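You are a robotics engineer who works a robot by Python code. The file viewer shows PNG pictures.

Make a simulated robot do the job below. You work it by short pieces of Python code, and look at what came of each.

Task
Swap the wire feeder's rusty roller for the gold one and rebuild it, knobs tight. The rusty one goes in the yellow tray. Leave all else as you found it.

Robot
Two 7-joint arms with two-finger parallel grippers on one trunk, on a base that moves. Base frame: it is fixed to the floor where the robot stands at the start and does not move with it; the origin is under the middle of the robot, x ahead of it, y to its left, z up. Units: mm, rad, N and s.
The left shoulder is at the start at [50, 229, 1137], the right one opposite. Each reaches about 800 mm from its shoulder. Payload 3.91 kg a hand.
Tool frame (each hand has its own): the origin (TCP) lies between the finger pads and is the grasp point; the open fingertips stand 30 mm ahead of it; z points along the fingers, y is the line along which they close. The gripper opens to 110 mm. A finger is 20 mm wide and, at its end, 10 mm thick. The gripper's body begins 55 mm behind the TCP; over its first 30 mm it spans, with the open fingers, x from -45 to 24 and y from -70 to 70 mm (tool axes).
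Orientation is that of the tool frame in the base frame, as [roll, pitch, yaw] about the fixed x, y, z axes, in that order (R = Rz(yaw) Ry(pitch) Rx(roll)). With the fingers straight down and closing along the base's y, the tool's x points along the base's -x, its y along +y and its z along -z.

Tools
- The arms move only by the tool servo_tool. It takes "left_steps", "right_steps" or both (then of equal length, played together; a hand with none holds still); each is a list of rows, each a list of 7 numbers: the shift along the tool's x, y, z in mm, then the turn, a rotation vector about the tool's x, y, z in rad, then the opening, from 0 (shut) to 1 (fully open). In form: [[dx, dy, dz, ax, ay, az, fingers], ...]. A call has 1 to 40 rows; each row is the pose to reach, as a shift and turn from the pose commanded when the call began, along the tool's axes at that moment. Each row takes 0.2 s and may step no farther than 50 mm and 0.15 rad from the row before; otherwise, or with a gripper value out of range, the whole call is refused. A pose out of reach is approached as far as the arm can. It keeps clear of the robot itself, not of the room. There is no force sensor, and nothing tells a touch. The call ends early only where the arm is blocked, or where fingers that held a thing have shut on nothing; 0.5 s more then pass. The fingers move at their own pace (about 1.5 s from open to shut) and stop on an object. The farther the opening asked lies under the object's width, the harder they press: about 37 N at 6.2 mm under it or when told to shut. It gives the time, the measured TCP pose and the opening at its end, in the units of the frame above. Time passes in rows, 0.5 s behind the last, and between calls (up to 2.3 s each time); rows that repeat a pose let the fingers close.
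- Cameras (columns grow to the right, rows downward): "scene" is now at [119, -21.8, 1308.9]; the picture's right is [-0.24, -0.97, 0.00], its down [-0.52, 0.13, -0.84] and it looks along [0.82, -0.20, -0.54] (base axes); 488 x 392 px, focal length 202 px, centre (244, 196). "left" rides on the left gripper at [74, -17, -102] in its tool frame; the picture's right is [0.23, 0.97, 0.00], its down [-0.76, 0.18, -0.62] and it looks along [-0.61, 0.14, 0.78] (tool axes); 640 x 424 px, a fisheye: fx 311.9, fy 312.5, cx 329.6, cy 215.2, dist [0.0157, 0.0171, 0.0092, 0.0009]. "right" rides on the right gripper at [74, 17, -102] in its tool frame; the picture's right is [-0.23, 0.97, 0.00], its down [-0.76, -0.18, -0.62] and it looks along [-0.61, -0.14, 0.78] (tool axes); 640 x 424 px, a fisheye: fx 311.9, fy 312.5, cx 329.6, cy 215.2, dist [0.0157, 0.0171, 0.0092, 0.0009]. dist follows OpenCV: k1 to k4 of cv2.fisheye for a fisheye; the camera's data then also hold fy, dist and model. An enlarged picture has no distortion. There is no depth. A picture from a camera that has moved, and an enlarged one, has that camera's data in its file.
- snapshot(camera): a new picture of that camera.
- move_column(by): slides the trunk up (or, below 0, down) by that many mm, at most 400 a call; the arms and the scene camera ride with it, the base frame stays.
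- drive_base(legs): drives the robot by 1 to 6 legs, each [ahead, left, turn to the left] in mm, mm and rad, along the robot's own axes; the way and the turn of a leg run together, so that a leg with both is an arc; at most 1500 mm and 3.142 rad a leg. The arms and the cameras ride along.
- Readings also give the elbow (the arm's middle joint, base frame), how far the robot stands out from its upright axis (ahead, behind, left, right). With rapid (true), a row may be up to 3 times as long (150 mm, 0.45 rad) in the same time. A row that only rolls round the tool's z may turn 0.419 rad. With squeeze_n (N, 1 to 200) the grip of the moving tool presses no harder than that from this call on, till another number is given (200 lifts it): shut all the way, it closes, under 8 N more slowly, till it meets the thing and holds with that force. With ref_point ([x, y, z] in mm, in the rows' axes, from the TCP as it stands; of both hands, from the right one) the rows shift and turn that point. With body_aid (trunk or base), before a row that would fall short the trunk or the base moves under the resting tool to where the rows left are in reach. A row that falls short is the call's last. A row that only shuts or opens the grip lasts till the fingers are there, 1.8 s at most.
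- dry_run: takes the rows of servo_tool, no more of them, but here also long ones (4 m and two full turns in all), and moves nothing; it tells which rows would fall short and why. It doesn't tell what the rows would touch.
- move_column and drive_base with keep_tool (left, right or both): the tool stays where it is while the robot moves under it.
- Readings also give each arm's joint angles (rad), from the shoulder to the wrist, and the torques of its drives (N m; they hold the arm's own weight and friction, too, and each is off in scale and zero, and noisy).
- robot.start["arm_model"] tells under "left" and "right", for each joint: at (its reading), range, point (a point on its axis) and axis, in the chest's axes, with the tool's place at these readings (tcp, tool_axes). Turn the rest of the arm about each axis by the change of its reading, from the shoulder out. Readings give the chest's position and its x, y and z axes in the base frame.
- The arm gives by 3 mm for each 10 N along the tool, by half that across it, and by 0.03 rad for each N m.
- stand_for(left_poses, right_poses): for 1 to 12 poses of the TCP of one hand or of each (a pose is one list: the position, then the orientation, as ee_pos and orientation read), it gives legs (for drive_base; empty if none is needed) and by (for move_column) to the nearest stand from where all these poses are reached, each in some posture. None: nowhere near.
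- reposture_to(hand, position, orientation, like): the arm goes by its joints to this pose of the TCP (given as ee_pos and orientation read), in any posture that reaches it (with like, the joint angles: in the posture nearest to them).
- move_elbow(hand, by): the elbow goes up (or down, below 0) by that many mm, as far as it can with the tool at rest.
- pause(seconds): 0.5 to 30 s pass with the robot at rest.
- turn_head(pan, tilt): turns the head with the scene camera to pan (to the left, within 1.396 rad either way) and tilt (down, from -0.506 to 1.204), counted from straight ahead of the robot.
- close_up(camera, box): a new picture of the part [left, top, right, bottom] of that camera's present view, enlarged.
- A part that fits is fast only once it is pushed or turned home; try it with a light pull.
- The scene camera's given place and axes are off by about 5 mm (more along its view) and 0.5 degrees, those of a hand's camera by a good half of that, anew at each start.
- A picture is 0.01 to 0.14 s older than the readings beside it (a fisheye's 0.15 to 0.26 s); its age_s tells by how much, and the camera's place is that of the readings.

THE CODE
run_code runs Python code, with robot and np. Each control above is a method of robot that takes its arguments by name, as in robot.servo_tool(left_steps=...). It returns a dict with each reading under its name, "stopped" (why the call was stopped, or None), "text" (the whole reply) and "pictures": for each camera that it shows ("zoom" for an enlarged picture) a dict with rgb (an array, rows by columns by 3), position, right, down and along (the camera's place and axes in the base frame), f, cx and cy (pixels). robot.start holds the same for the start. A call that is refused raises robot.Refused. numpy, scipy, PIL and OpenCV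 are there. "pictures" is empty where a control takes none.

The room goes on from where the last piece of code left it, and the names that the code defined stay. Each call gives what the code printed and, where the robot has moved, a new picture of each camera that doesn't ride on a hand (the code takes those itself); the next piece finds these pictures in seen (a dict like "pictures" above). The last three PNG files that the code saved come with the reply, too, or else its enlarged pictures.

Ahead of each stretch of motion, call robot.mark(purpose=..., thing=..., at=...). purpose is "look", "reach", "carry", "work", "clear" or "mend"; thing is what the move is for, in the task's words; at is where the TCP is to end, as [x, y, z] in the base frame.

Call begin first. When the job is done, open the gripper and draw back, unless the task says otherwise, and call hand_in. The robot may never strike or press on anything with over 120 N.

Request:
begin()

```text
The code runs in /workdir/runs/start0.
time_s: 0.0
left_ee_pos: [474.5, 73.7, 1112.1]
left_orientation: [3.141, 0.0, -3.141]
left_grip_width: 110.0
left_joint angles: [2.009, 0.384, -1.669, 1.459, -1.175, 1.682, -2.065]
left_joint torques: [13.26, 2.26, 4.53, -2.58, -0.21, 0.11, -0.02]
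left_elbow: [317.8, 327.5, 1259.5]
right_ee_pos: [364.1, -201.9, 1059.7]
right_orientation: [-3.14, 0.002, -3.141]
right_grip_width: 110.1
right_joint angles: [1.435, 0.862, -1.005, 2.115, -1.4, 2.011, -1.876]
right_joint torques: [11.01, 1.61, 4.35, -1.1, -0.07, 0.03, -0.07]
right_elbow: [263.3, -453.0, 1120.9]
trunk travel left (down, up): [-357.0, 146.0]
robot x, y, heading: [-1.0, -2.1, -0.002]
stands out: [521.0, 295.0, 390.0, 523.0]
chest position: [0.1, 0.2, 1137.3]
chest axes: [[1.0, 0.0, 0.0], [0.0, 1.0, 0.0], [0.0, 0.0, 1.0]]
head pan, tilt: [-0.239, 0.567]
at 0 s; pictures: scene
```

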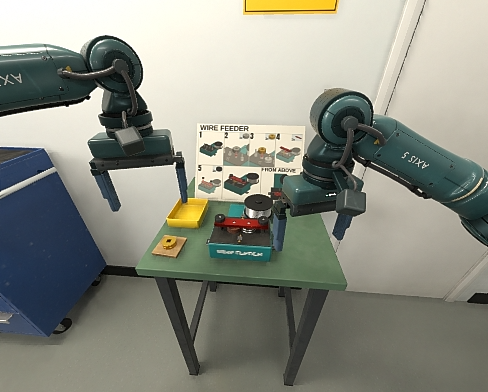

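```python
from PIL import Image
import json
print(robot.start.keys())
print(robot.start["text"])
def save(p,name):
    Image.fromarray(p['rgb']).save(name)
r=robot.close_up(camera="scene",box=[190,115,310,205])
print(r['text']); 
save(r['pictures']['zoom'],'a.png')
r=robot.close_up(camera="scene",box=[195,185,285,270])
save(r['pictures']['zoom'],'b.png')
r=robot.close_up(camera="scene",box=[135,185,225,270])
save(r['pictures']['zoom'],'c.png')
print({k:(v if k!='rgb' else v.shape) for k,v in r['pictures']['zoom'].items()})
```

```text
dict_keys(['stopped', 'text', 'time_s', 'left_ee_pos', 'left_orientation', 'left_grip_width', 'left_joint angles', 'left_joint torques', 'left_elbow', 'right_ee_pos', 'right_orientation', 'right_grip_width', 'right_joint angles', 'right_joint torques', 'right_elbow', 'trunk travel left (down, up)', 'robot x, y, heading', 'stands out', 'chest position', 'chest axes', 'head pan, tilt', 'pictures', 'arm_model'])
time_s: 0.0
left_ee_pos: [474.5, 73.7, 1112.1]
left_orientation: [3.141, 0.0, -3.141]
left_grip_width: 110.0
left_joint angles: [2.009, 0.384, -1.669, 1.459, -1.175, 1.682, -2.065]
left_joint torques: [13.26, 2.26, 4.53, -2.58, -0.21, 0.11, -0.02]
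left_elbow: [317.8, 327.5, 1259.5]
right_ee_pos: [364.1, -201.9, 1059.7]
right_orientation: [-3.14, 0.002, -3.141]
right_grip_width: 110.1
right_joint angles: [1.435, 0.862, -1.005, 2.115, -1.4, 2.011, -1.876]
right_joint torques: [11.01, 1.61, 4.35, -1.1, -0.07, 0.03, -0.07]
right_elbow: [263.3, -453.0, 1120.9]
trunk travel left (down, up): [-357.0, 146.0]
robot x, y, heading: [-1.0, -2.1, -0.002]
stands out: [521.0, 295.0, 390.0, 523.0]
chest position: [0.1, 0.2, 1137.3]
chest axes: [[1.0, 0.0, 0.0], [0.0, 1.0, 0.0], [0.0, 0.0, 1.0]]
head pan, tilt: [-0.239, 0.567]
4.07 times; it has an f, cx and cy of its own
{'position': array([ 119. ,  -21.8, 1308.9]), 'right': array([-0.2361, -0.9717,  0.    ]), 'down': array([-0.5226,  0.127 , -0.8431]), 'along': array([ 0.8192, -0.1991, -0.5378]), 'f': 933.0, 'cx': 539.2, 'cy': 50.7, 'age_s': 0.096, 'rgb': (392, 488, 3)}
at 0 s; pictures: a.png, b.png, c.png
```

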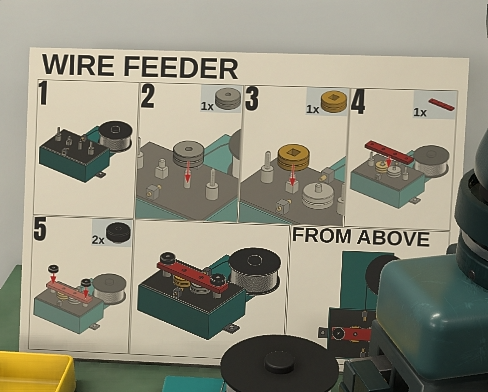

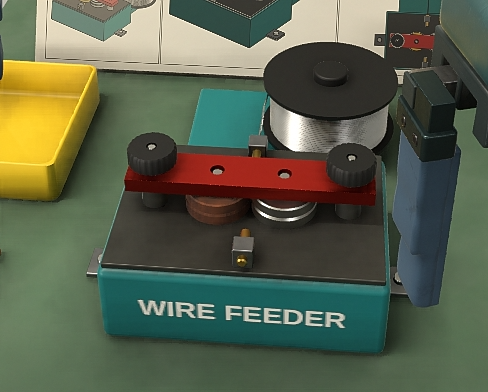

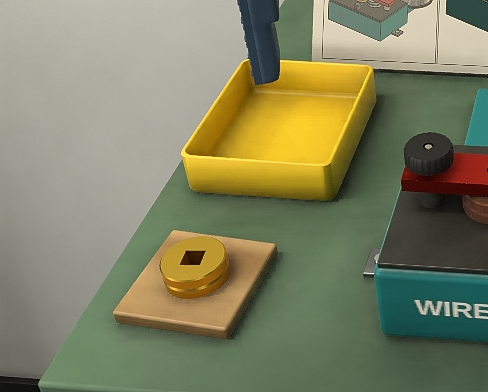

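```python
def up(p,name,k=2):
    im=Image.fromarray(p['rgb']); im.resize((im.width*k,im.height*k),Image.LANCZOS).save(name)
r=robot.close_up(camera="scene",box=[222,130,280,172])
up(r['pictures']['zoom'],'a.png')
r=robot.snapshot(camera="left"); print(r['text']); L0=r['pictures']['left']
up(L0,'b.png')
r=robot.snapshot(camera="right"); R0=r['pictures']['right']
up(R0,'c.png')
print({k:(v if k!='rgb' else v.shape) for k,v in R0.items()})
print(robot.start['arm_model'])
```

```text
taken
{'position': array([ 291.5, -184.5, 1160.2]), 'right': array([2.277e-01, 9.738e-01, 6.000e-04]), 'down': array([ 0.7619, -0.1785,  0.6227]), 'along': array([ 0.6064, -0.1413, -0.7825]), 'f': 311.9, 'cx': 329.6, 'cy': 215.2, 'fy': 312.5, 'dist': array([0.0157, 0.0171, 0.0092, 0.0009]), 'model': 'fisheye', 'age_s': 0.183, 'rgb': (424, 640, 3)}
{'left': {'at': [2.00852, 0.3838, -1.66923, 1.45892, -1.17513, 1.68337, -2.06403], 'range': [[-1.15192, 2.96706], [-0.40143, 2.56563], [-2.56563, 2.56563], [0.03491, 2.51327], [-2.86234, 2.86234], [-2.00713, 2.00713], [-3.00197, 3.00197]], 'point': [[50.0, 164.6, 0.0], [50.0, 229.0, 0.0], [128.1, 263.8, 36.6], [317.9, 326.6, 123.2], [379.0, 252.1, 141.7], [474.9, 73.6, 164.6], [474.9, 73.6, 109.6]], 'axis': [[0.0, -1.0, 0.0], [-0.4238, 0.0, 0.9057], [-0.8398, -0.3744, -0.393], [0.3884, 0.0912, -0.9169], [-0.4706, 0.8752, -0.1123], [0.8808, 0.4735, -0.0001], [0.0001, 0.0001, 1.0]], 'slides': [False, False, False, False, False, False, False], 'tcp': [474.9, 73.6, -25.4], 'tool_axes': [[-1.0, -0.0002, 0.0001], [-0.0002, 1.0, -0.0001], [-0.0001, -0.0001, -1.0]]}, 'right': {'at': [1.43484, 0.86272, -1.00583, 2.11482, -1.3994, 2.00992, -1.8764], 'range': [[-1.15192, 2.96706], [-0.40143, 2.56563], [-2.56563, 2.56563], [0.03491, 2.51327], [-2.86234, 2.86234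], [-2.00713, 2.00713], [-3.00197, 3.00197]], 'point': [[50.0, -164.6, 0.0], [50.0, -229.0, 0.0], [109.9, -299.6, -8.2], [263.9, -453.5, -18.5], [308.4, -377.9, 25.4], [364.0, -201.8, 112.1], [364.0, -201.8, 57.1]], 'axis': [[0.0, -1.0, 0.0], [-0.1355, 0.0, -0.9908], [0.6444, -0.7596, -0.0882], [-0.2884, -0.3482, 0.8919], [0.2724, 0.8632, 0.4251], [-0.9537, 0.3008, 0.0003], [-0.0003, -0.0001, -1.0]], 'slides': [False, False, False, False, False, False, False], 'tcp': [364.0, -201.8, -77.9], 'tool_axes': [[-1.0, 0.0, 0.0003], [0.0, 1.0, -0.0001], [-0.0003, -0.0001, -1.0]]}}
at 0 s; pictures: a.png, b.png, c.png
```

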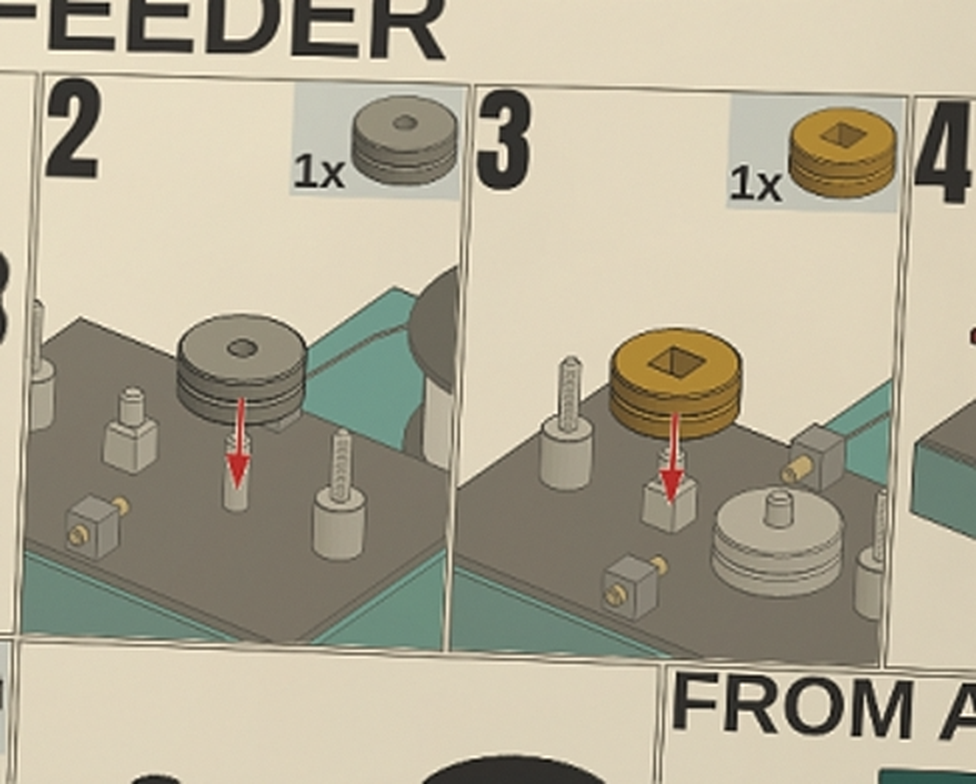

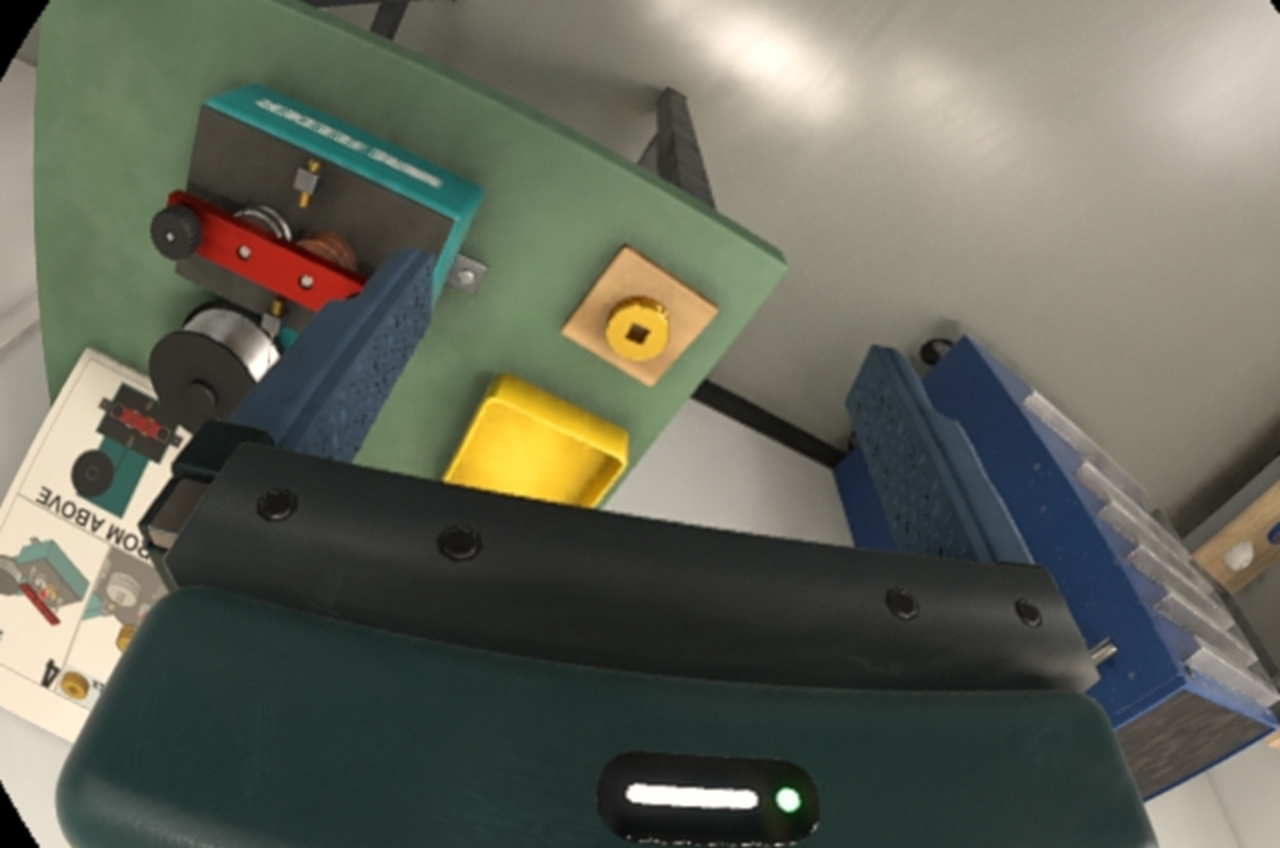

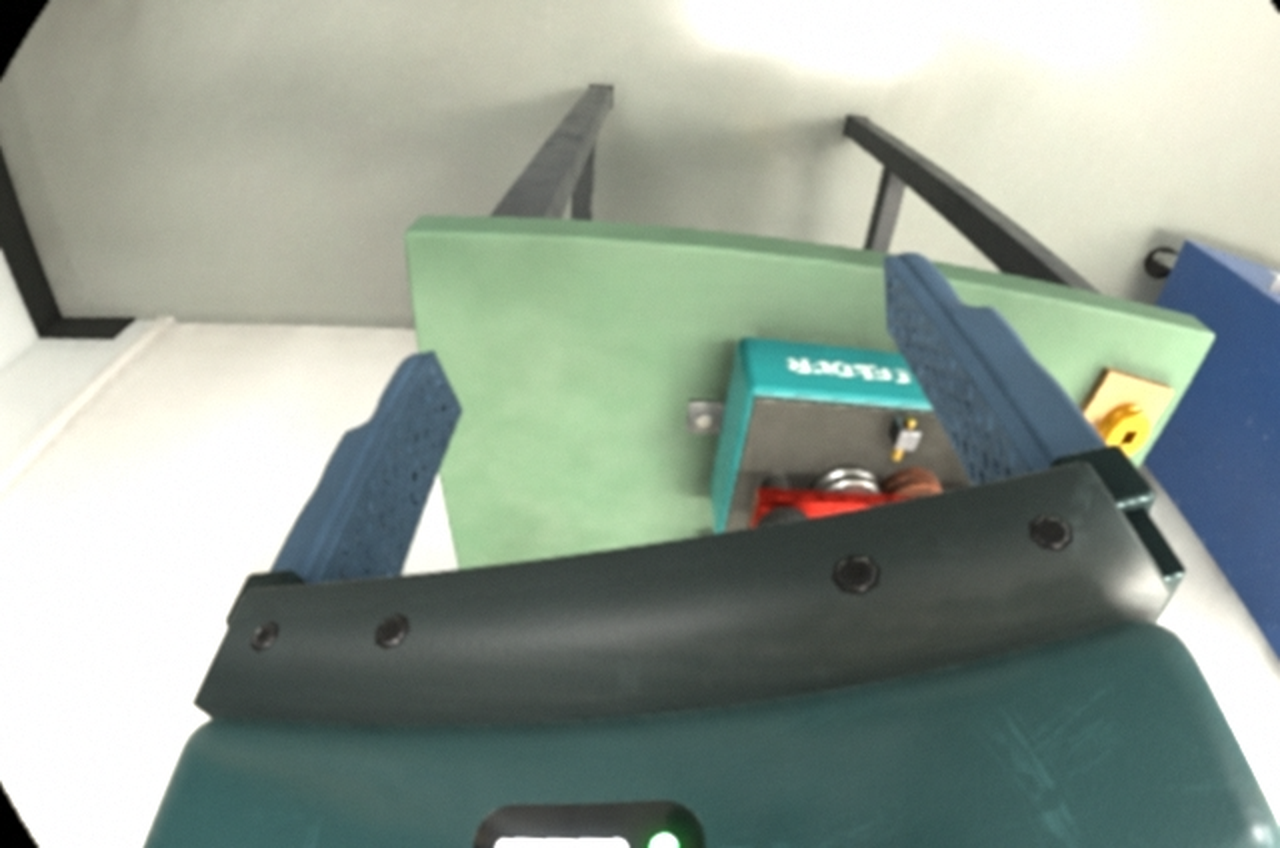

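```python
import cv2
from PIL import ImageDraw
from scipy.spatial.transform import Rotation as Rot
from scipy.optimize import least_squares
np.set_printoptions(precision=3,suppress=True)
def ray(p,u,v):
    if p.get('model')=='fisheye':
        K=np.array([[p['f'],0,p['cx']],[0,p['fy'],p['cy']],[0,0,1.]])
        x,y=cv2.fisheye.undistortPoints(np.array([[[u,v]]],float),K,np.array(p['dist'],float))[0,0]
    else:
        x=(u-p['cx'])/p['f']; y=(v-p['cy'])/p.get('fy',p['f'])
    d=x*np.array(p['right'])+y*np.array(p['down'])+np.array(p['along'])
    return np.array(p['position'],float),d/np.linalg.norm(d)
def proj(p,P):
    d=np.array(P,float)-p['position']
    x,y,z=d@p['right'],d@p['down'],d@p['along']
    if p.get('model')=='fisheye':
        r=np.hypot(x,y); th=np.arctan2(r,z); k=p['dist']
        td=th*(1+k[0]*th**2+k[1]*th**4+k[2]*th**6+k[3]*th**8)
        return np.stack([p['cx']+p['f']*td*x/r,p['cy']+p['fy']*td*y/r],-1)
    return np.stack([p['cx']+p['f']*x/z,p['cy']+p.get('fy',p['f'])*y/z],-1)
def onz(p,u,v,z):
    o,d=ray(p,u,v); return o+d*(z-o[2])/d[2]
def tri(*obs):
    A=np.zeros((3,3));b=np.zeros(3);rs=[]
    for p,u,v in obs:
        o,d=ray(p,u,v);M=np.eye(3)-np.outer(d,d);A+=M;b+=M@o;rs.append((o,M))
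    X=np.linalg.solve(A,b)
    return X,[round(float(np.linalg.norm(M@(X-o))),2) for o,M in rs]
def zoom(cam,box,name=None,k=2):
    r=robot.close_up(camera=cam,box=[int(round(b)) for b in box]); p=r['pictures']['zoom']
    if name: up(p,name,k)
    return p
def info(p): print({k:(v if k!='rgb' else v.shape) for k,v in p.items()})
La=zoom('left',[65,35,255,175],'a.png'); info(La)
Lb=zoom('left',[265,110,375,200],'b.png'); info(Lb)
Sa=zoom('scene',[202,200,283,265],'c.png'); info(Sa)
```

```text
{'position': array([ 403.1,   57.3, 1213.7]), 'right': array([-0.229,  0.974, -0.001]), 'down': array([0.761, 0.179, 0.624]), 'along': array([ 0.607,  0.142, -0.782]), 'f': 637.8, 'cx': 796.0, 'cy': 632.4, 'age_s': 0.161, 'rgb': (640, 640, 3)}
{'position': array([ 403.1,   57.3, 1213.7]), 'right': array([-0.229,  0.974, -0.001]), 'down': array([0.761, 0.179, 0.624]), 'along': array([ 0.607,  0.142, -0.782]), 'f': 1730.1, 'cx': 377.0, 'cy': 668.4, 'age_s': 0.161, 'rgb': (640, 640, 3)}
{'position': array([ 119. ,  -21.8, 1308.9]), 'right': array([-0.236, -0.972,  0.   ]), 'down': array([-0.523,  0.127, -0.843]), 'along': array([ 0.819, -0.199, -0.538]), 'f': 1218.9, 'cx': 253.0, 'cy': -23.9, 'age_s': 0.096, 'rgb': (392, 488, 3)}
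at 0 s; pictures: a.png, b.png, c.png
```

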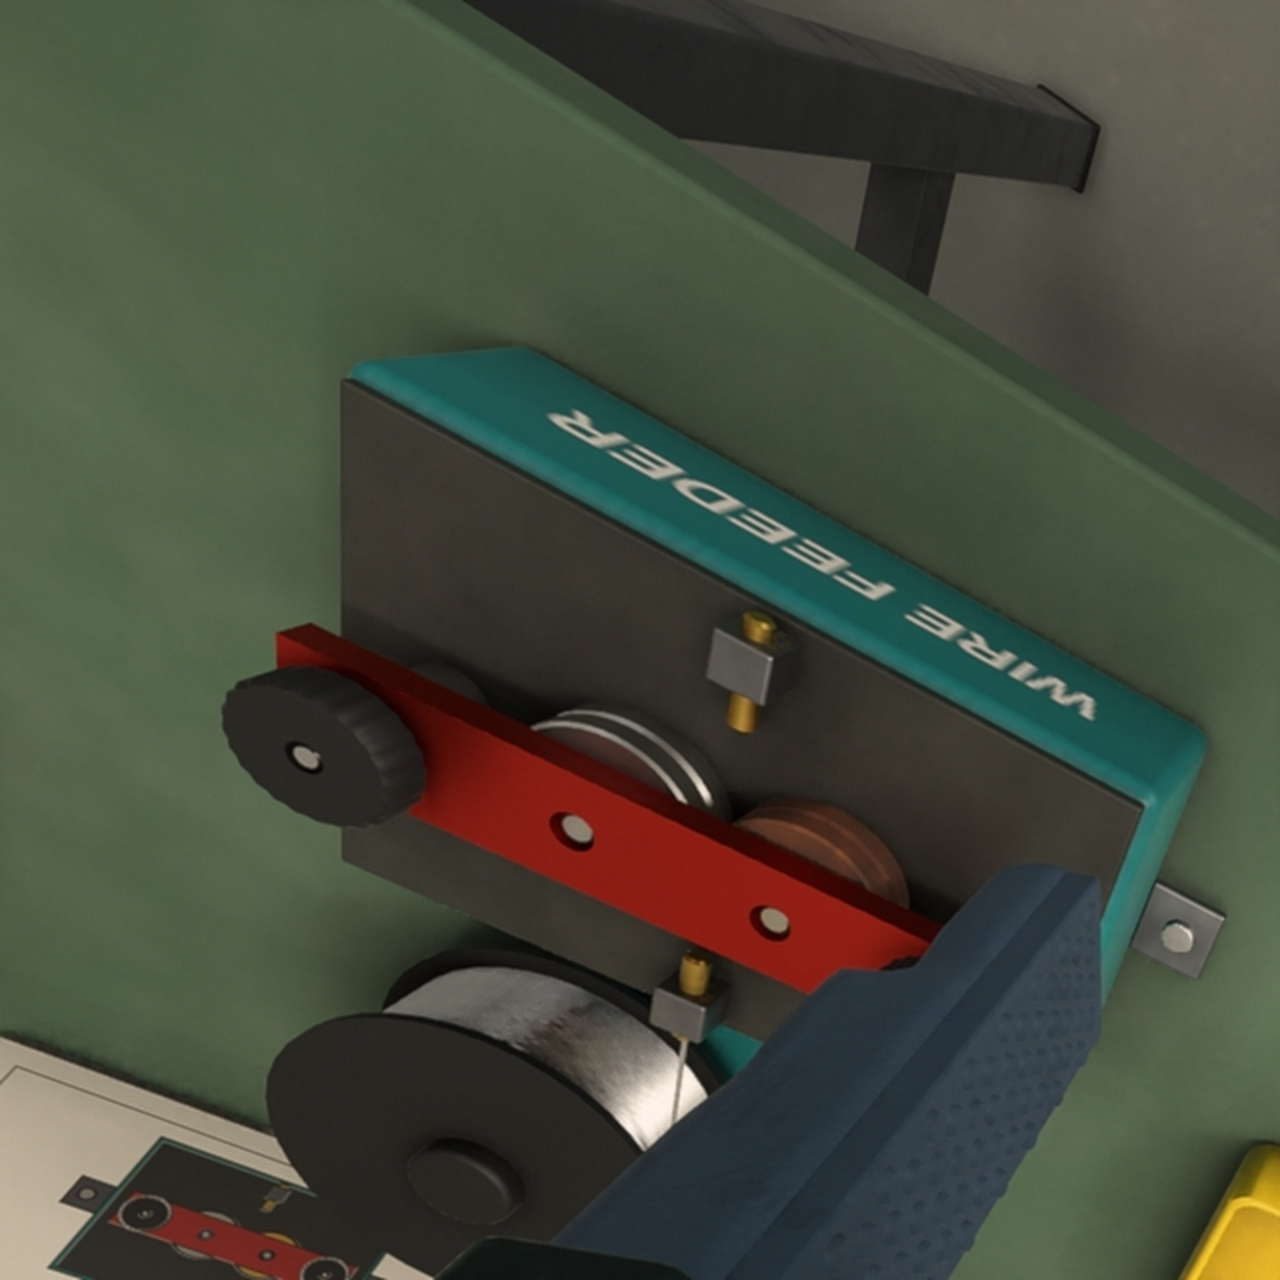

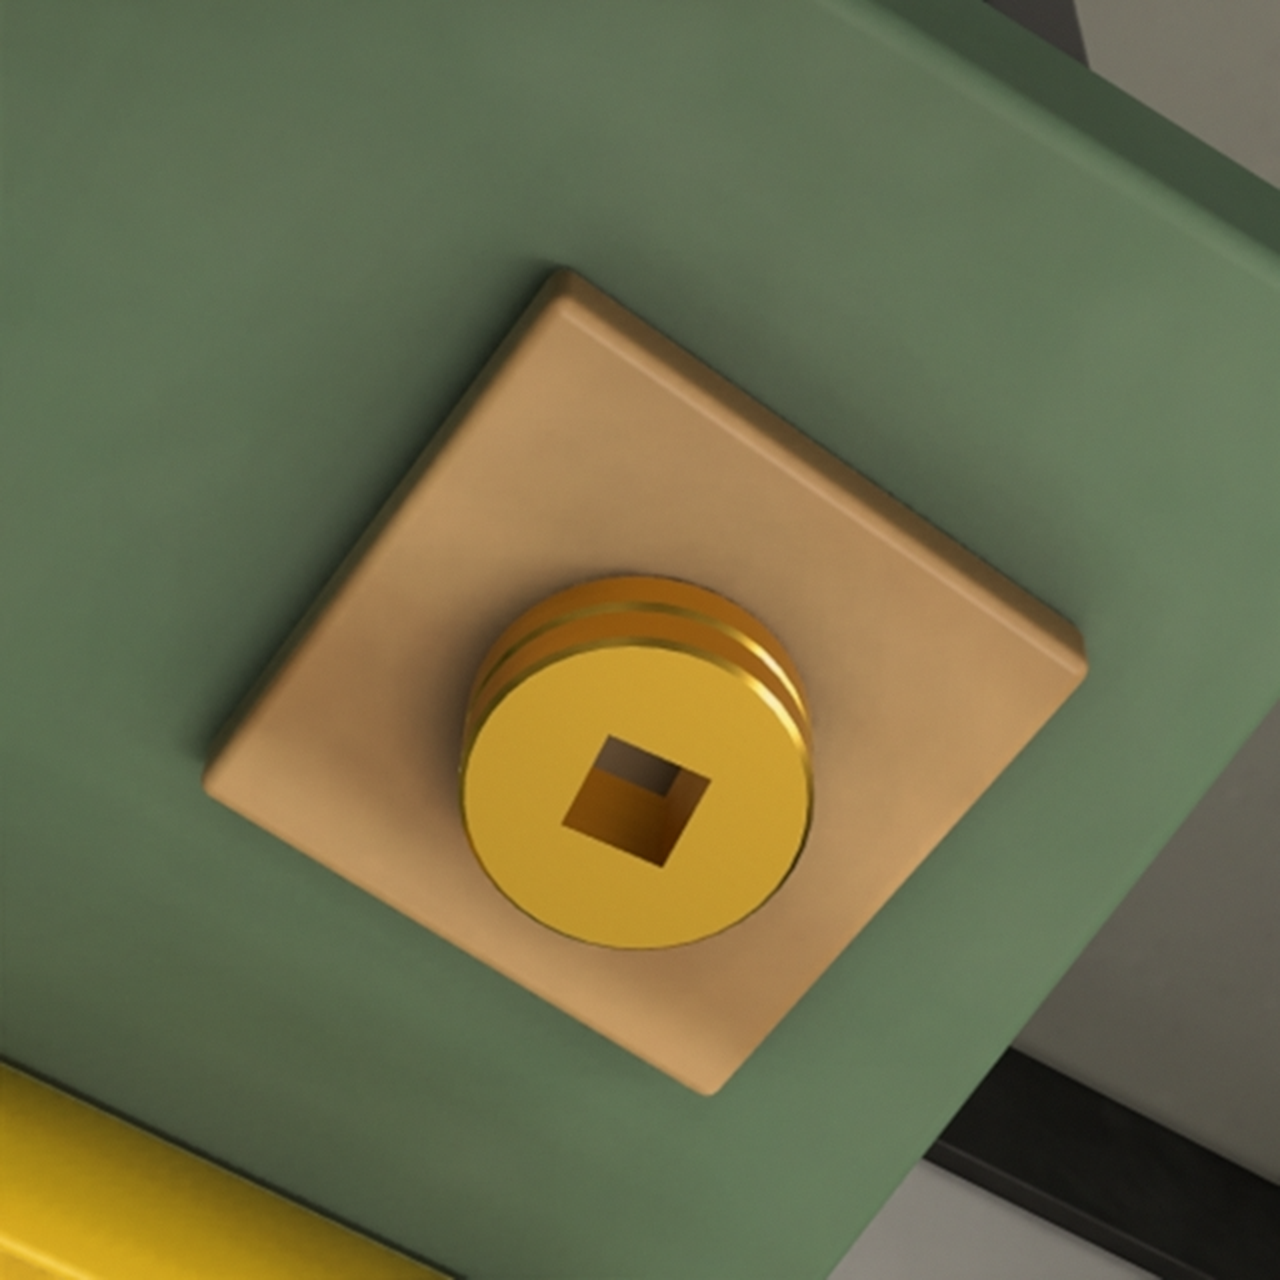

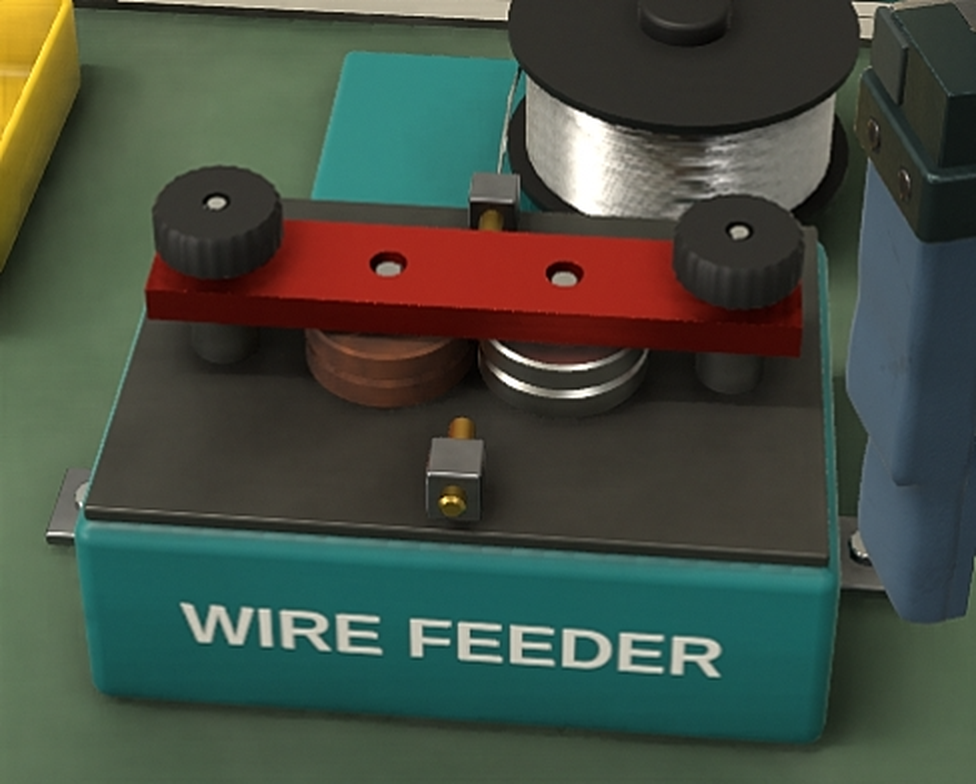

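```python
Ra=zoom('right',[335,160,485,275],'a.png'); info(Ra)
Sb=zoom('scene',[140,195,221,262],'b.png'); info(Sb)
Lc=zoom('left',[10,170,110,270],'c.png')
def T(*obs,k=2):
    return tri(*[(p,(u+.5)/k-.5,(v+.5)/k-.5) for p,u,v in obs])
def Z(p,u,v,z,k=2): return onz(p,(u+.5)/k-.5,(v+.5)/k-.5,z)
print('R stud',T((La,305,757),(Sa,739,232)))
print('steel pin',T((La,577,829),(Sa,564,278)))
print('rust pin',T((La,774,920),(Sa,388,268)))
print('plate FR',T((La,342,380),(Sa,827,556)))
print('plate FL',T((La,1141,807),(Sa,85,512)))
print('bar FR top',T((La,277,634),(Sa,802,326)))
print('plate BR',T((La,342,858),(Sa,816,228)))
```

```text
{'position': array([ 291.5, -184.5, 1160.2]), 'right': array([0.228, 0.974, 0.001]), 'down': array([ 0.762, -0.178,  0.623]), 'along': array([ 0.606, -0.141, -0.782]), 'f': 1206.8, 'cx': -21.2, 'cy': 309.8, 'age_s': 0.183, 'rgb': (640, 640, 3)}
{'position': array([ 119. ,  -21.8, 1308.9]), 'right': array([-0.236, -0.972,  0.   ]), 'down': array([-0.523,  0.127, -0.843]), 'along': array([ 0.819, -0.199, -0.538]), 'f': 1183.7, 'cx': 615.5, 'cy': 5.9, 'age_s': 0.096, 'rgb': (392, 488, 3)}
R stud (array([ 543.217, -181.514,  943.906]), [0.24, 0.24])
steel pin (array([ 555.157, -142.146,  927.827]), [0.21, 0.21])
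rust pin (array([ 567.043, -101.48 ,  929.349]), [0.25, 0.25])
plate FR (array([ 481.412, -184.687,  899.117]), [0.77, 0.77])
plate FL (array([530.599, -23.969, 903.199]), [1.28, 1.28])
bar FR top (array([ 525.535, -192.088,  927.621]), [0.26, 0.26])
plate BR (array([ 591.791, -221.405,  899.332]), [0.27, 0.27])
at 0 s; pictures: a.png, b.png, c.png
```

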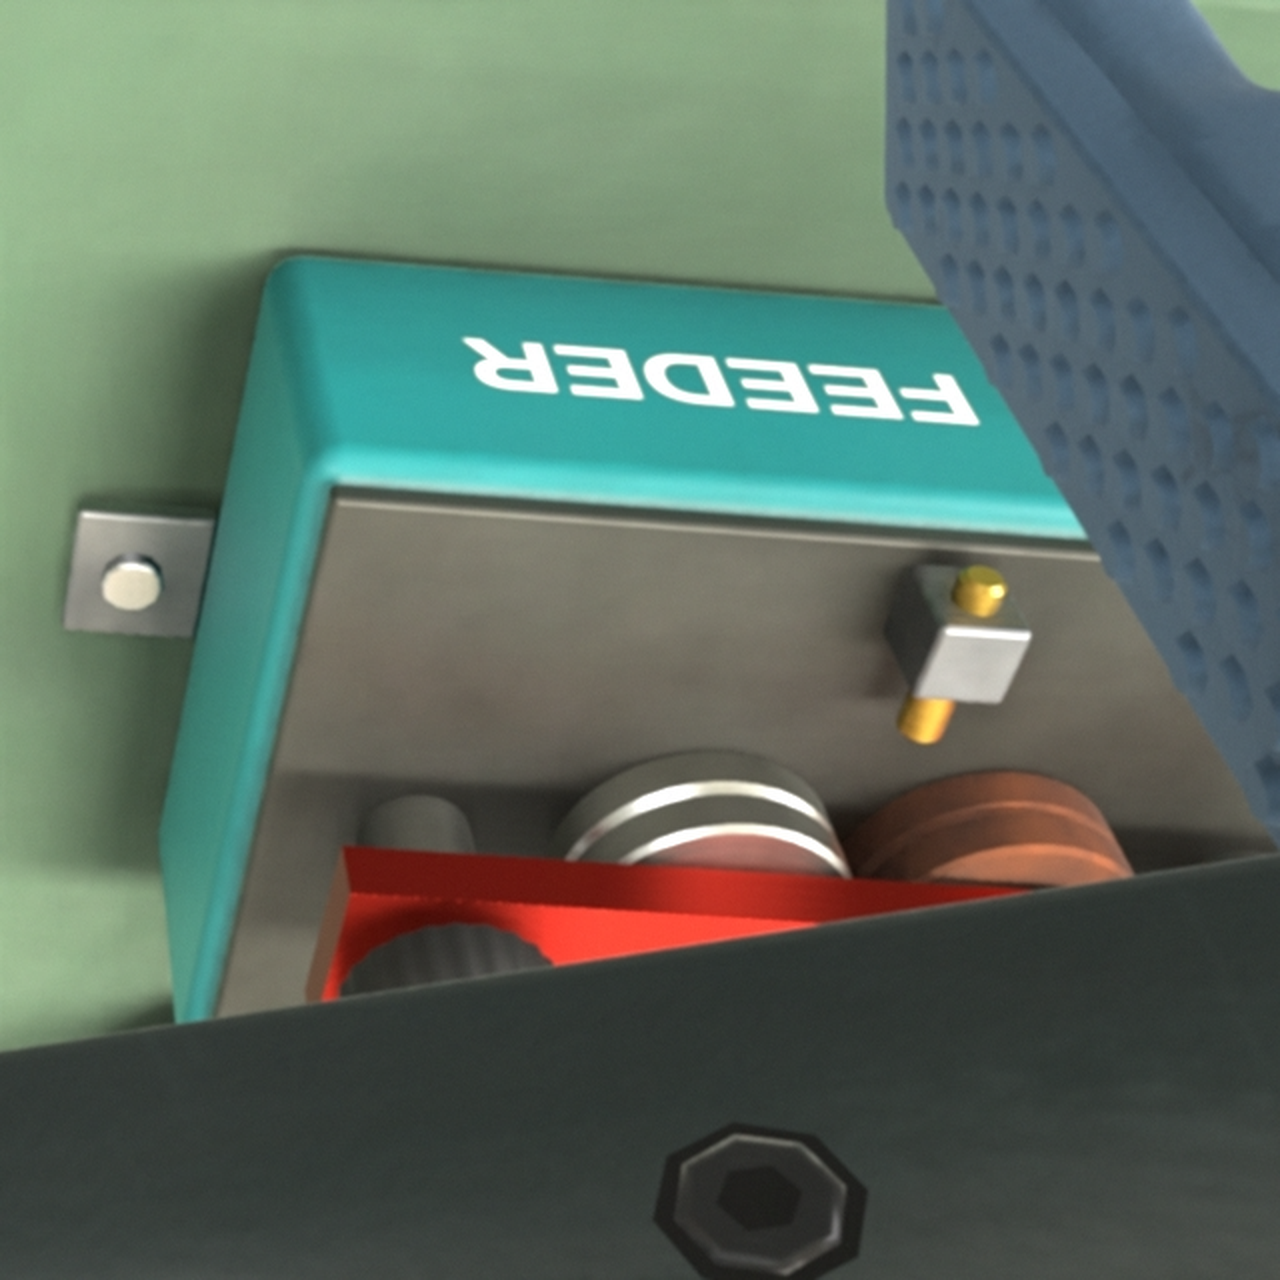

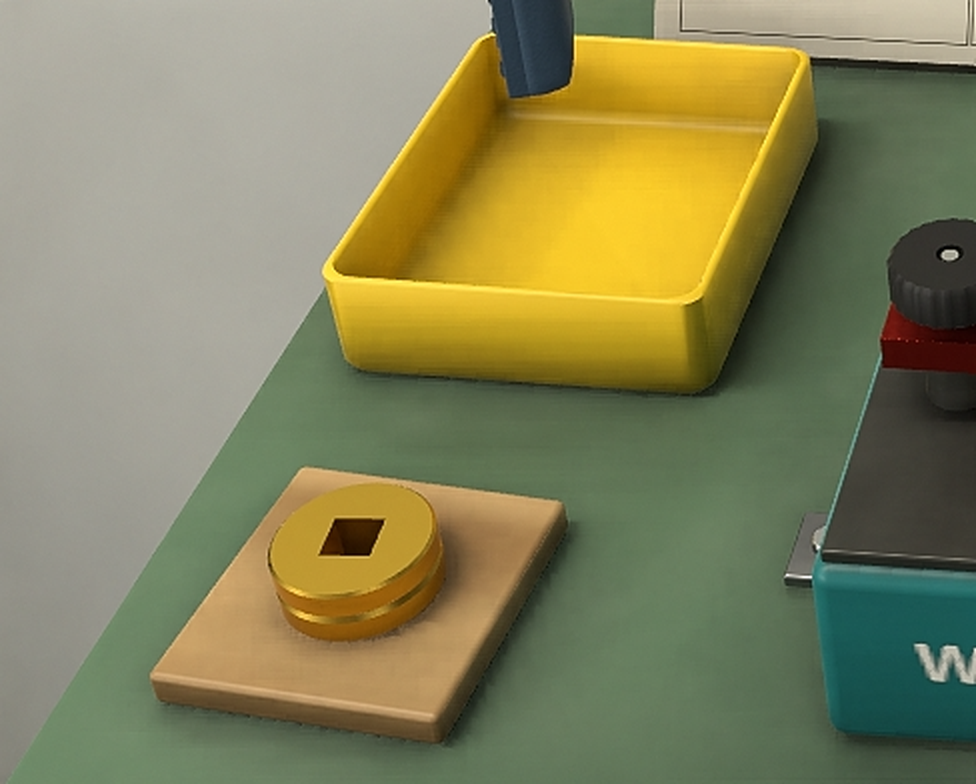

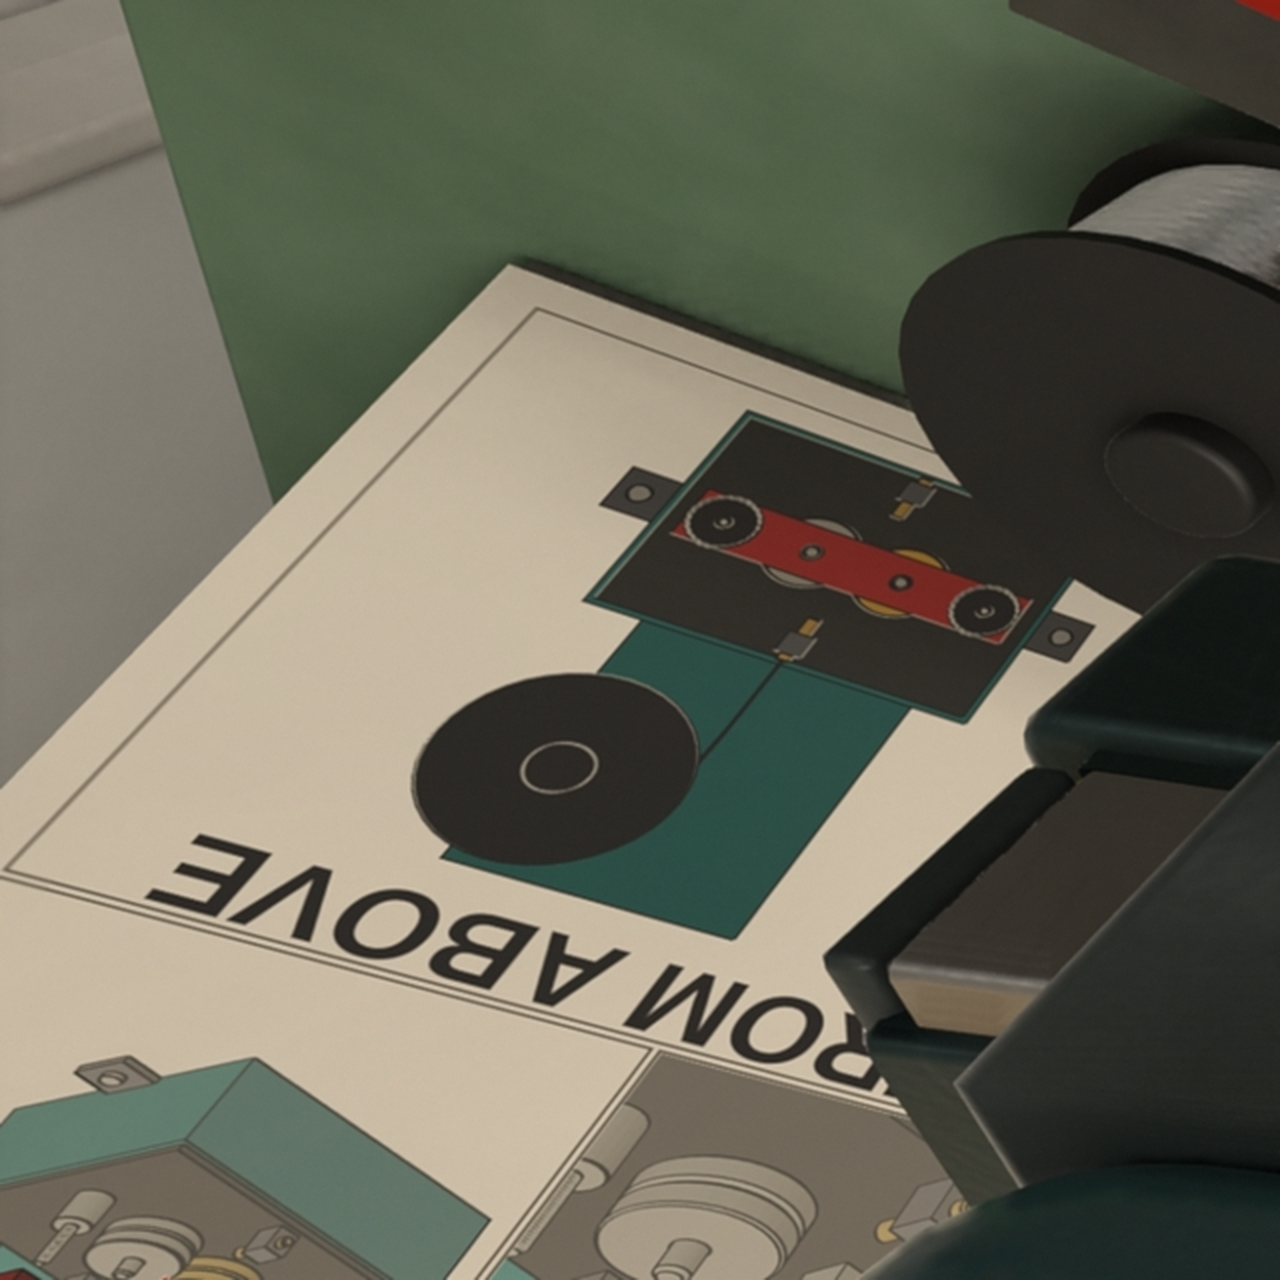

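```python
S0=robot.start['pictures']['scene']
for p,c in [(S0,'scene'),(Sa,'scene'),(Sb,'scene'),(L0,'left'),(La,'left'),(Lb,'left'),(Lc,'left'),(R0,'right'),(Ra,'right')]: p['cam']=c
CAL={c:np.zeros(6) for c in ['scene','left','right']}
def cor(p,cal=None):
    c=(cal or CAL)[p['cam']]
    M=np.stack([p['right'],p['down'],p['along']],1)
    U,_,Vt=np.linalg.svd(M); M=U@Vt
    q=dict(p); q['position']=p['position']+M@c[:3]
    M2=M@Rot.from_rotvec(c[3:]).as_matrix()
    q['right'],q['down'],q['along']=M2.T
    return q
def h(u,v,k=2): return ((u+.5)/k-.5,(v+.5)/k-.5)
OBS={
'pFR':[(La,342,380),(Sa,827,556),(Ra,333,499)],
'pFL':[(La,1141,807),(Sa,85,512)],
'pBR':[(La,342,858),(Sa,816,228)],
'bFRt':[(La,277,634),(Sa,802,326),(Ra,351,894)],
'bFRb':[(La,311,623),(Sa,799,356),(Ra,343,846)],
'gFR':[(La,713,627),(Sa,481,477),(Ra,944,630)],
'gFL':[(La,773,657),(Sa,427,474),(Ra,1030,634)],
'gBL':[(La,765,703),(Sa,431,437),(Ra,1002,701)],
'gBR':[(La,707,673),(Sa,484,440),(Ra,915,697)],
'hFR':[(Lb,609,734),(Sb,371,555)],
'hFL':[(Lb,712,780),(Sb,317,555)],
'hBL':[(Lb,664,868),(Sb,334,519)],
'hBR':[(Lb,561,824),(Sb,386,519)],
'dFR':[(Lb,567,305),(Sb,438,720)],
'dFL':[(Lb,1086,668),(Sb,151,677)],
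'dBL':[(Lb,709,1094),(Sb,302,467)],
'dBR':[(Lb,204,787),(Sb,564,502)],
'studR':[(La,305,757),(Sa,739,232)],
'pinS':[(La,577,829),(Sa,564,278)],
'pinD':[(La,774,920),(Sa,388,268)],
'Rleg':[(La,578,409),(Sa,721,677),(Ra,463,338)],
}
OBS={k:[(p,*h(u,v),0.7) for p,u,v in o] for k,o in OBS.items()}
LEVEL=[['pFR','pFL','pBR'],['gFR','gFL','gBL','gBR'],['hFR','hFL','hBL','hBR'],['dFR','dFL','dBL','dBR'],['pinS','pinD']]
SIG={'scene':np.array([5,5,8,.009,.009,.009]),'left':np.array([3,3,4,.005,.005,.005]),'right':np.array([3,3,4,.005,.005,.005])}
def BA(verbose=True,extra=None):
    global CAL,PT
    names=list(OBS); cams=list(CAL)
    x0=np.concatenate([CAL[c] for c in cams]+[tri(*[(cor(p),u,v) for p,u,v,s in OBS[n]])[0] for n in names])
    def unpack(x): return {c:x[6*i:6*i+6] for i,c in enumerate(cams)},{n:x[18+3*i:21+3*i] for i,n in enumerate(names)}
    def res(x):
        cal,P=unpack(x); r=[]; cache={}
        for n in names:
            for p,u,v,s in OBS[n]:
                if id(p) not in cache: cache[id(p)]=cor(p,cal)
                r+=list((proj(cache[id(p)],P[n])-[u,v])/s)
        for c in cams: r+=list(cal[c]/SIG[c])
        for g in LEVEL:
            z=np.array([P[n][2] for n in g]); r+=list((z-z.mean())/0.2)
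        if extra: r+=list(extra(cal,P))
        return np.array(r)
    s=least_squares(res,x0,loss='soft_l1',x_scale='jac')
    CAL,PT=unpack(s.x)
    sd=np.sqrt(np.diag(np.linalg.inv(s.jac.T@s.jac))); sc,sp=unpack(sd)
    if verbose:
        print('cost',s.cost,len(s.fun))
        for c in cams: print(c,CAL[c][:3],CAL[c][3:]*1000,'sd',sc[c][:3],sc[c][3:]*1000)
        for n in names: print(n,PT[n].round(1),sp[n].round(1),[round(float(np.linalg.norm(proj(cor(p),PT[n])-[u,v])),1) for p,u,v,_ in OBS[n]])
BA()
def Z(p,u,v,z,k=2): return onz(cor(p),*h(u,v,k),z)
def T(*obs): return tri(*[(cor(o[0]),*h(*o[1:])) for o in obs])
print('table FL',T((L0,787,266),(S0,136,268,1),(R0,1215,337)))
print('table FR',T((S0,347,284,1),(R0,407,233)))
print('leg FR foot',T((S0,289,385,1),(R0,600,86)))
print('leg FL foot',T((S0,194,375,1),(R0,853,117),(L0,672,90)))
print('tray FR top',T((Sb,693,301),(L0,497,392)))
print('tray FL top',T((Sb,328,274),(L0,625,457)))
```

```text
cost 12.046317386382343 135
scene [-3.632 -0.147 11.025] [-0.722  2.355 -6.329] sd [3.223 2.74  5.068] [4.074 4.957 3.958]
left [ 0.459  0.275 -1.886] [-1.718  1.529  3.373] sd [2.702 2.536 3.139] [4.364 4.073 4.37 ]
right [-1.425 -0.505  0.375] [ 0.415 -1.214 -3.302] sd [3.281 2.335 3.023] [4.448 4.954 4.219]
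pFR [ 479.4 -180.3  905.2] [3.8 3.4 6. ] [0.1, 0.9, 0.4]
pFL [530.  -23.6 905.2] [4.5 2.5 6. ] [0.6, 0.5]
pBR [ 587.7 -216.2  905.2] [5.5 4.  6. ] [0.2, 0.2]
bFRt [ 522.4 -187.1  933.4] [4.4 3.5 5.5] [0.1, 0.2, 0.1]
bFRb [ 522.2 -187.   924.6] [4.4 3.5 5.7] [0.0, 0.1, 0.1]
gFR [ 505.4 -108.   920.6] [4.1 2.7 5.7] [0.4, 0.7, 0.5]
gFL [508.9 -97.1 920.4] [4.2 2.6 5.7] [0.4, 0.2, 0.5]
gBL [ 519.5 -100.2  920.5] [4.3 2.6 5.7] [0.5, 0.6, 0.2]
gBR [ 516.  -111.4  920.6] [4.3 2.7 5.7] [1.0, 0.3, 0.4]
hFR [589.9  85.4 871. ] [5.5 3.6 6.7] [0.2, 0.4]
hFL [593.   98.  871.1] [5.6 3.8 6.7] [0.2, 0.7]
hBL [605.4  95.1 871. ] [5.8 3.7 6.7] [0.1, 0.3]
hBR [602.4  82.5 871. ] [5.7 3.6 6.7] [0.1, 0.3]
dFR [549.5  71.9 853.2] [4.9 3.4 7. ] [0.3, 2.5]
dFL [578.7 139.2 853.2] [5.4 4.4 7. ] [0.1, 0.4]
dBL [647.1 109.7 853.2] [6.6 4.  7. ] [0.1, 0.3]
dBR [617.5  41.4 853.2] [6.  3.1 7. ] [0.2, 0.6]
studR [ 539.9 -177.   949. ] [4.7 3.4 5.3] [0.3, 0.4]
pinS [ 552.5 -139.1  932.1] [4.8 3.  5.6] [0.1, 0.1]
pinD [565.3 -99.8 932.2] [5.  2.6 5.6] [0.1, 0.1]
Rleg [ 482.3 -158.1  869.3] [3.9 3.2 6.6] [0.2, 0.9, 0.2]
table FL (array([537.981, 174.261, 848.084]), [0.26, 0.2, 0.15])
table FR (array([ 367.284, -346.754,  846.292]), [0.21, 0.21])
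leg FR foot (array([ 408.519, -328.535,  -37.609]), [0.31, 0.31])
leg FL foot (array([558.046, 125.863, -33.246]), [5.47, 0.8, 4.72])
tray FR top (array([654.418,   3.978, 883.459]), [2.28, 2.28])
tray FL top (array([685.393,  99.481, 887.917]), [0.11, 0.11])
at 0 s; pictures: none, as the robot has not moved
```

```python
TH=-0.315
EA=np.array([np.cos(TH),np.sin(TH),0]); EL=np.array([-np.sin(TH),np.cos(TH),0]); EZ=np.array([0,0,1.])
def W(a,l,z): return a*EA+l*EL+z*EZ
def F(P): P=np.array(P); return np.stack([P@EA,P@EL,P@EZ],-1)
kL=Z(Sa,216,202,949); print('kL',kL,F(kL),F(PT['studR']),F(PT['pinS']),F(PT['pinD']))
print('knob dia',np.linalg.norm(Z(Sa,676,232,949)-Z(Sa,803,236,949)))
robot.mark(purpose="reach",thing="left knob of the wire feeder",at=[float(kL[0]),float(kL[1]),966])
r=robot.drive_base(legs=[[114,48,TH]]); print(r['text'])
r=robot.turn_head(pan=0.05,tilt=0.8); print(r['text'])
ST=r
```

```text
kL [577.761 -61.861 949.   ] [568.498 120.182 949.   ] [568.22   -1.029 948.999] [568.368  38.911 932.147] [568.371  80.238 932.165]
knob dia 28.988532995025764
time_s: 1.6
left_ee_pos: [594.5, -46.0, 1112.2]
left_orientation: [-3.141, 0.001, 2.83]
left_grip_width: 110.0
left_joint angles: [2.009, 0.384, -1.669, 1.459, -1.175, 1.684, -2.065]
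left_joint torques: [13.49, 2.6, 4.12, -2.52, -0.22, -0.02, 0.02]
left_elbow: [522.9, 242.6, 1257.6]
right_ee_pos: [403.7, -273.4, 1059.1]
right_orientation: [3.141, -0.002, 2.831]
right_grip_width: 110.1
right_joint angles: [1.435, 0.862, -1.005, 2.115, -1.4, 2.011, -1.876]
right_joint torques: [11.49, 1.33, 4.64, -1.03, -0.07, 0.01, -0.02]
right_elbow: [231.3, -481.8, 1117.9]
trunk travel left (down, up): [-357.0, 146.0]
robot x, y, heading: [119.7, 28.4, -0.315]
stands out: [521.0, 295.0, 390.0, 523.0]
chest position: [119.8, 28.9, 1136.1]
chest axes: [[0.952, -0.3061, 0.0003], [0.3061, 0.952, -0.0001], [-0.0002, 0.0002, 1.0]]
head pan, tilt: [-0.239, 0.567]
time_s: 2.7
left_ee_pos: [594.3, -46.2, 1111.5]
left_orientation: [-3.141, 0.001, 2.83]
left_grip_width: 110.0
left_joint angles: [2.009, 0.384, -1.669, 1.459, -1.175, 1.682, -2.065]
left_joint torques: [13.12, 1.71, 4.18, -2.64, -0.16, 0.08, -0.07]
left_elbow: [525.4, 243.3, 1262.3]
right_ee_pos: [403.8, -274.2, 1057.4]
right_orientation: [3.141, -0.002, 2.831]
right_grip_width: 110.1
right_joint angles: [1.435, 0.862, -1.005, 2.115, -1.4, 2.011, -1.876]
right_joint torques: [11.01, 1.42, 4.87, -1.36, 0.0, 0.04, -0.12]
right_elbow: [231.3, -481.8, 1117.9]
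trunk travel left (down, up): [-357.0, 146.0]
robot x, y, heading: [120.2, 28.5, -0.317]
stands out: [521.0, 295.0, 390.0, 523.0]
chest position: [120.3, 30.7, 1137.5]
chest axes: [[0.9518, -0.3066, 0.0], [0.3066, 0.9518, 0.0], [0.0, 0.0, 1.0]]
head pan, tilt: [0.049, 0.798]
at 3 s; pictures: scene
```

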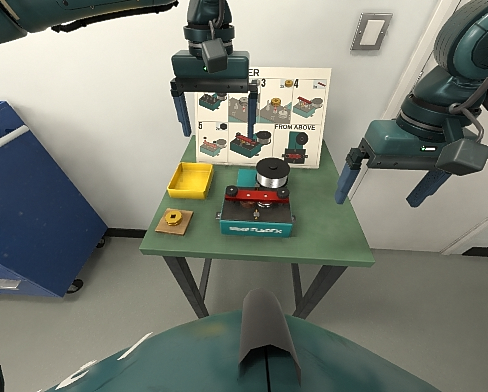

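```python
SHOT=[0]
def snap(cam,name=None,k=2):
    p=robot.snapshot(camera=cam)['pictures'][cam]; p['cam']=cam; p['shot']=SHOT[0]
    if name: up(p,name,k)
    return p
def zoom(cam,box,name=None,k=2):
    r=robot.close_up(camera=cam,box=[int(round(b)) for b in box]); p=r['pictures']['zoom']; p['cam']=cam; p['shot']=SHOT[0]
    if name: up(p,name,k)
    return p
def zat(cam,P,half,name=None,k=2):
    p=snap(cam); u,v=proj(cor(p),P); H,Wd=p['rgb'].shape[:2]
    hv=half*(0.803 if cam=='scene' else 1)
    u=np.clip(u,half,Wd-half); v=np.clip(v,hv,H-hv)
    return zoom(cam,[u-half,v-hv,u+half,v+hv],name,k)
SHOT[0]=1
S1=zat('scene',W(568,60,915),42,'a.png'); info(S1)
L1=zat('left',W(560,100,925),80,'b.png'); info(L1)
R1f=snap('right','c.png'); info(R1f)
```

```text
{'position': array([ 228.1,   -0.8, 1288.6]), 'right': array([-0.26 , -0.966,  0.   ]), 'down': array([-0.691,  0.186, -0.698]), 'along': array([ 0.674, -0.181, -0.716]), 'f': 1166.3, 'cx': 174.8, 'cy': 172.9, 'age_s': 0.108, 'rgb': (392, 488, 3), 'cam': 'scene', 'shot': 1}
{'position': array([ 520.4,  -39.3, 1214.4]), 'right': array([ 0.08 ,  0.997, -0.001]), 'down': array([ 0.78 , -0.062,  0.622]), 'along': array([ 0.62 , -0.051, -0.783]), 'f': 946.2, 'cx': 476.4, 'cy': 809.4, 'age_s': 0.173, 'rgb': (640, 640, 3), 'cam': 'left', 'shot': 1}
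{'position': array([ 339.9, -234.9, 1160.8]), 'right': array([ 0.514,  0.857, -0.   ]), 'down': array([ 0.672, -0.403,  0.622]), 'along': array([ 0.533, -0.32 , -0.783]), 'f': 311.9, 'cx': 329.6, 'cy': 215.2, 'fy': 312.5, 'dist': array([0.016, 0.017, 0.009, 0.001]), 'model': 'fisheye', 'age_s': 0.195, 'rgb': (424, 640, 3), 'cam': 'right', 'shot': 1}
at 3 s; pictures: a.png, b.png, c.png
```

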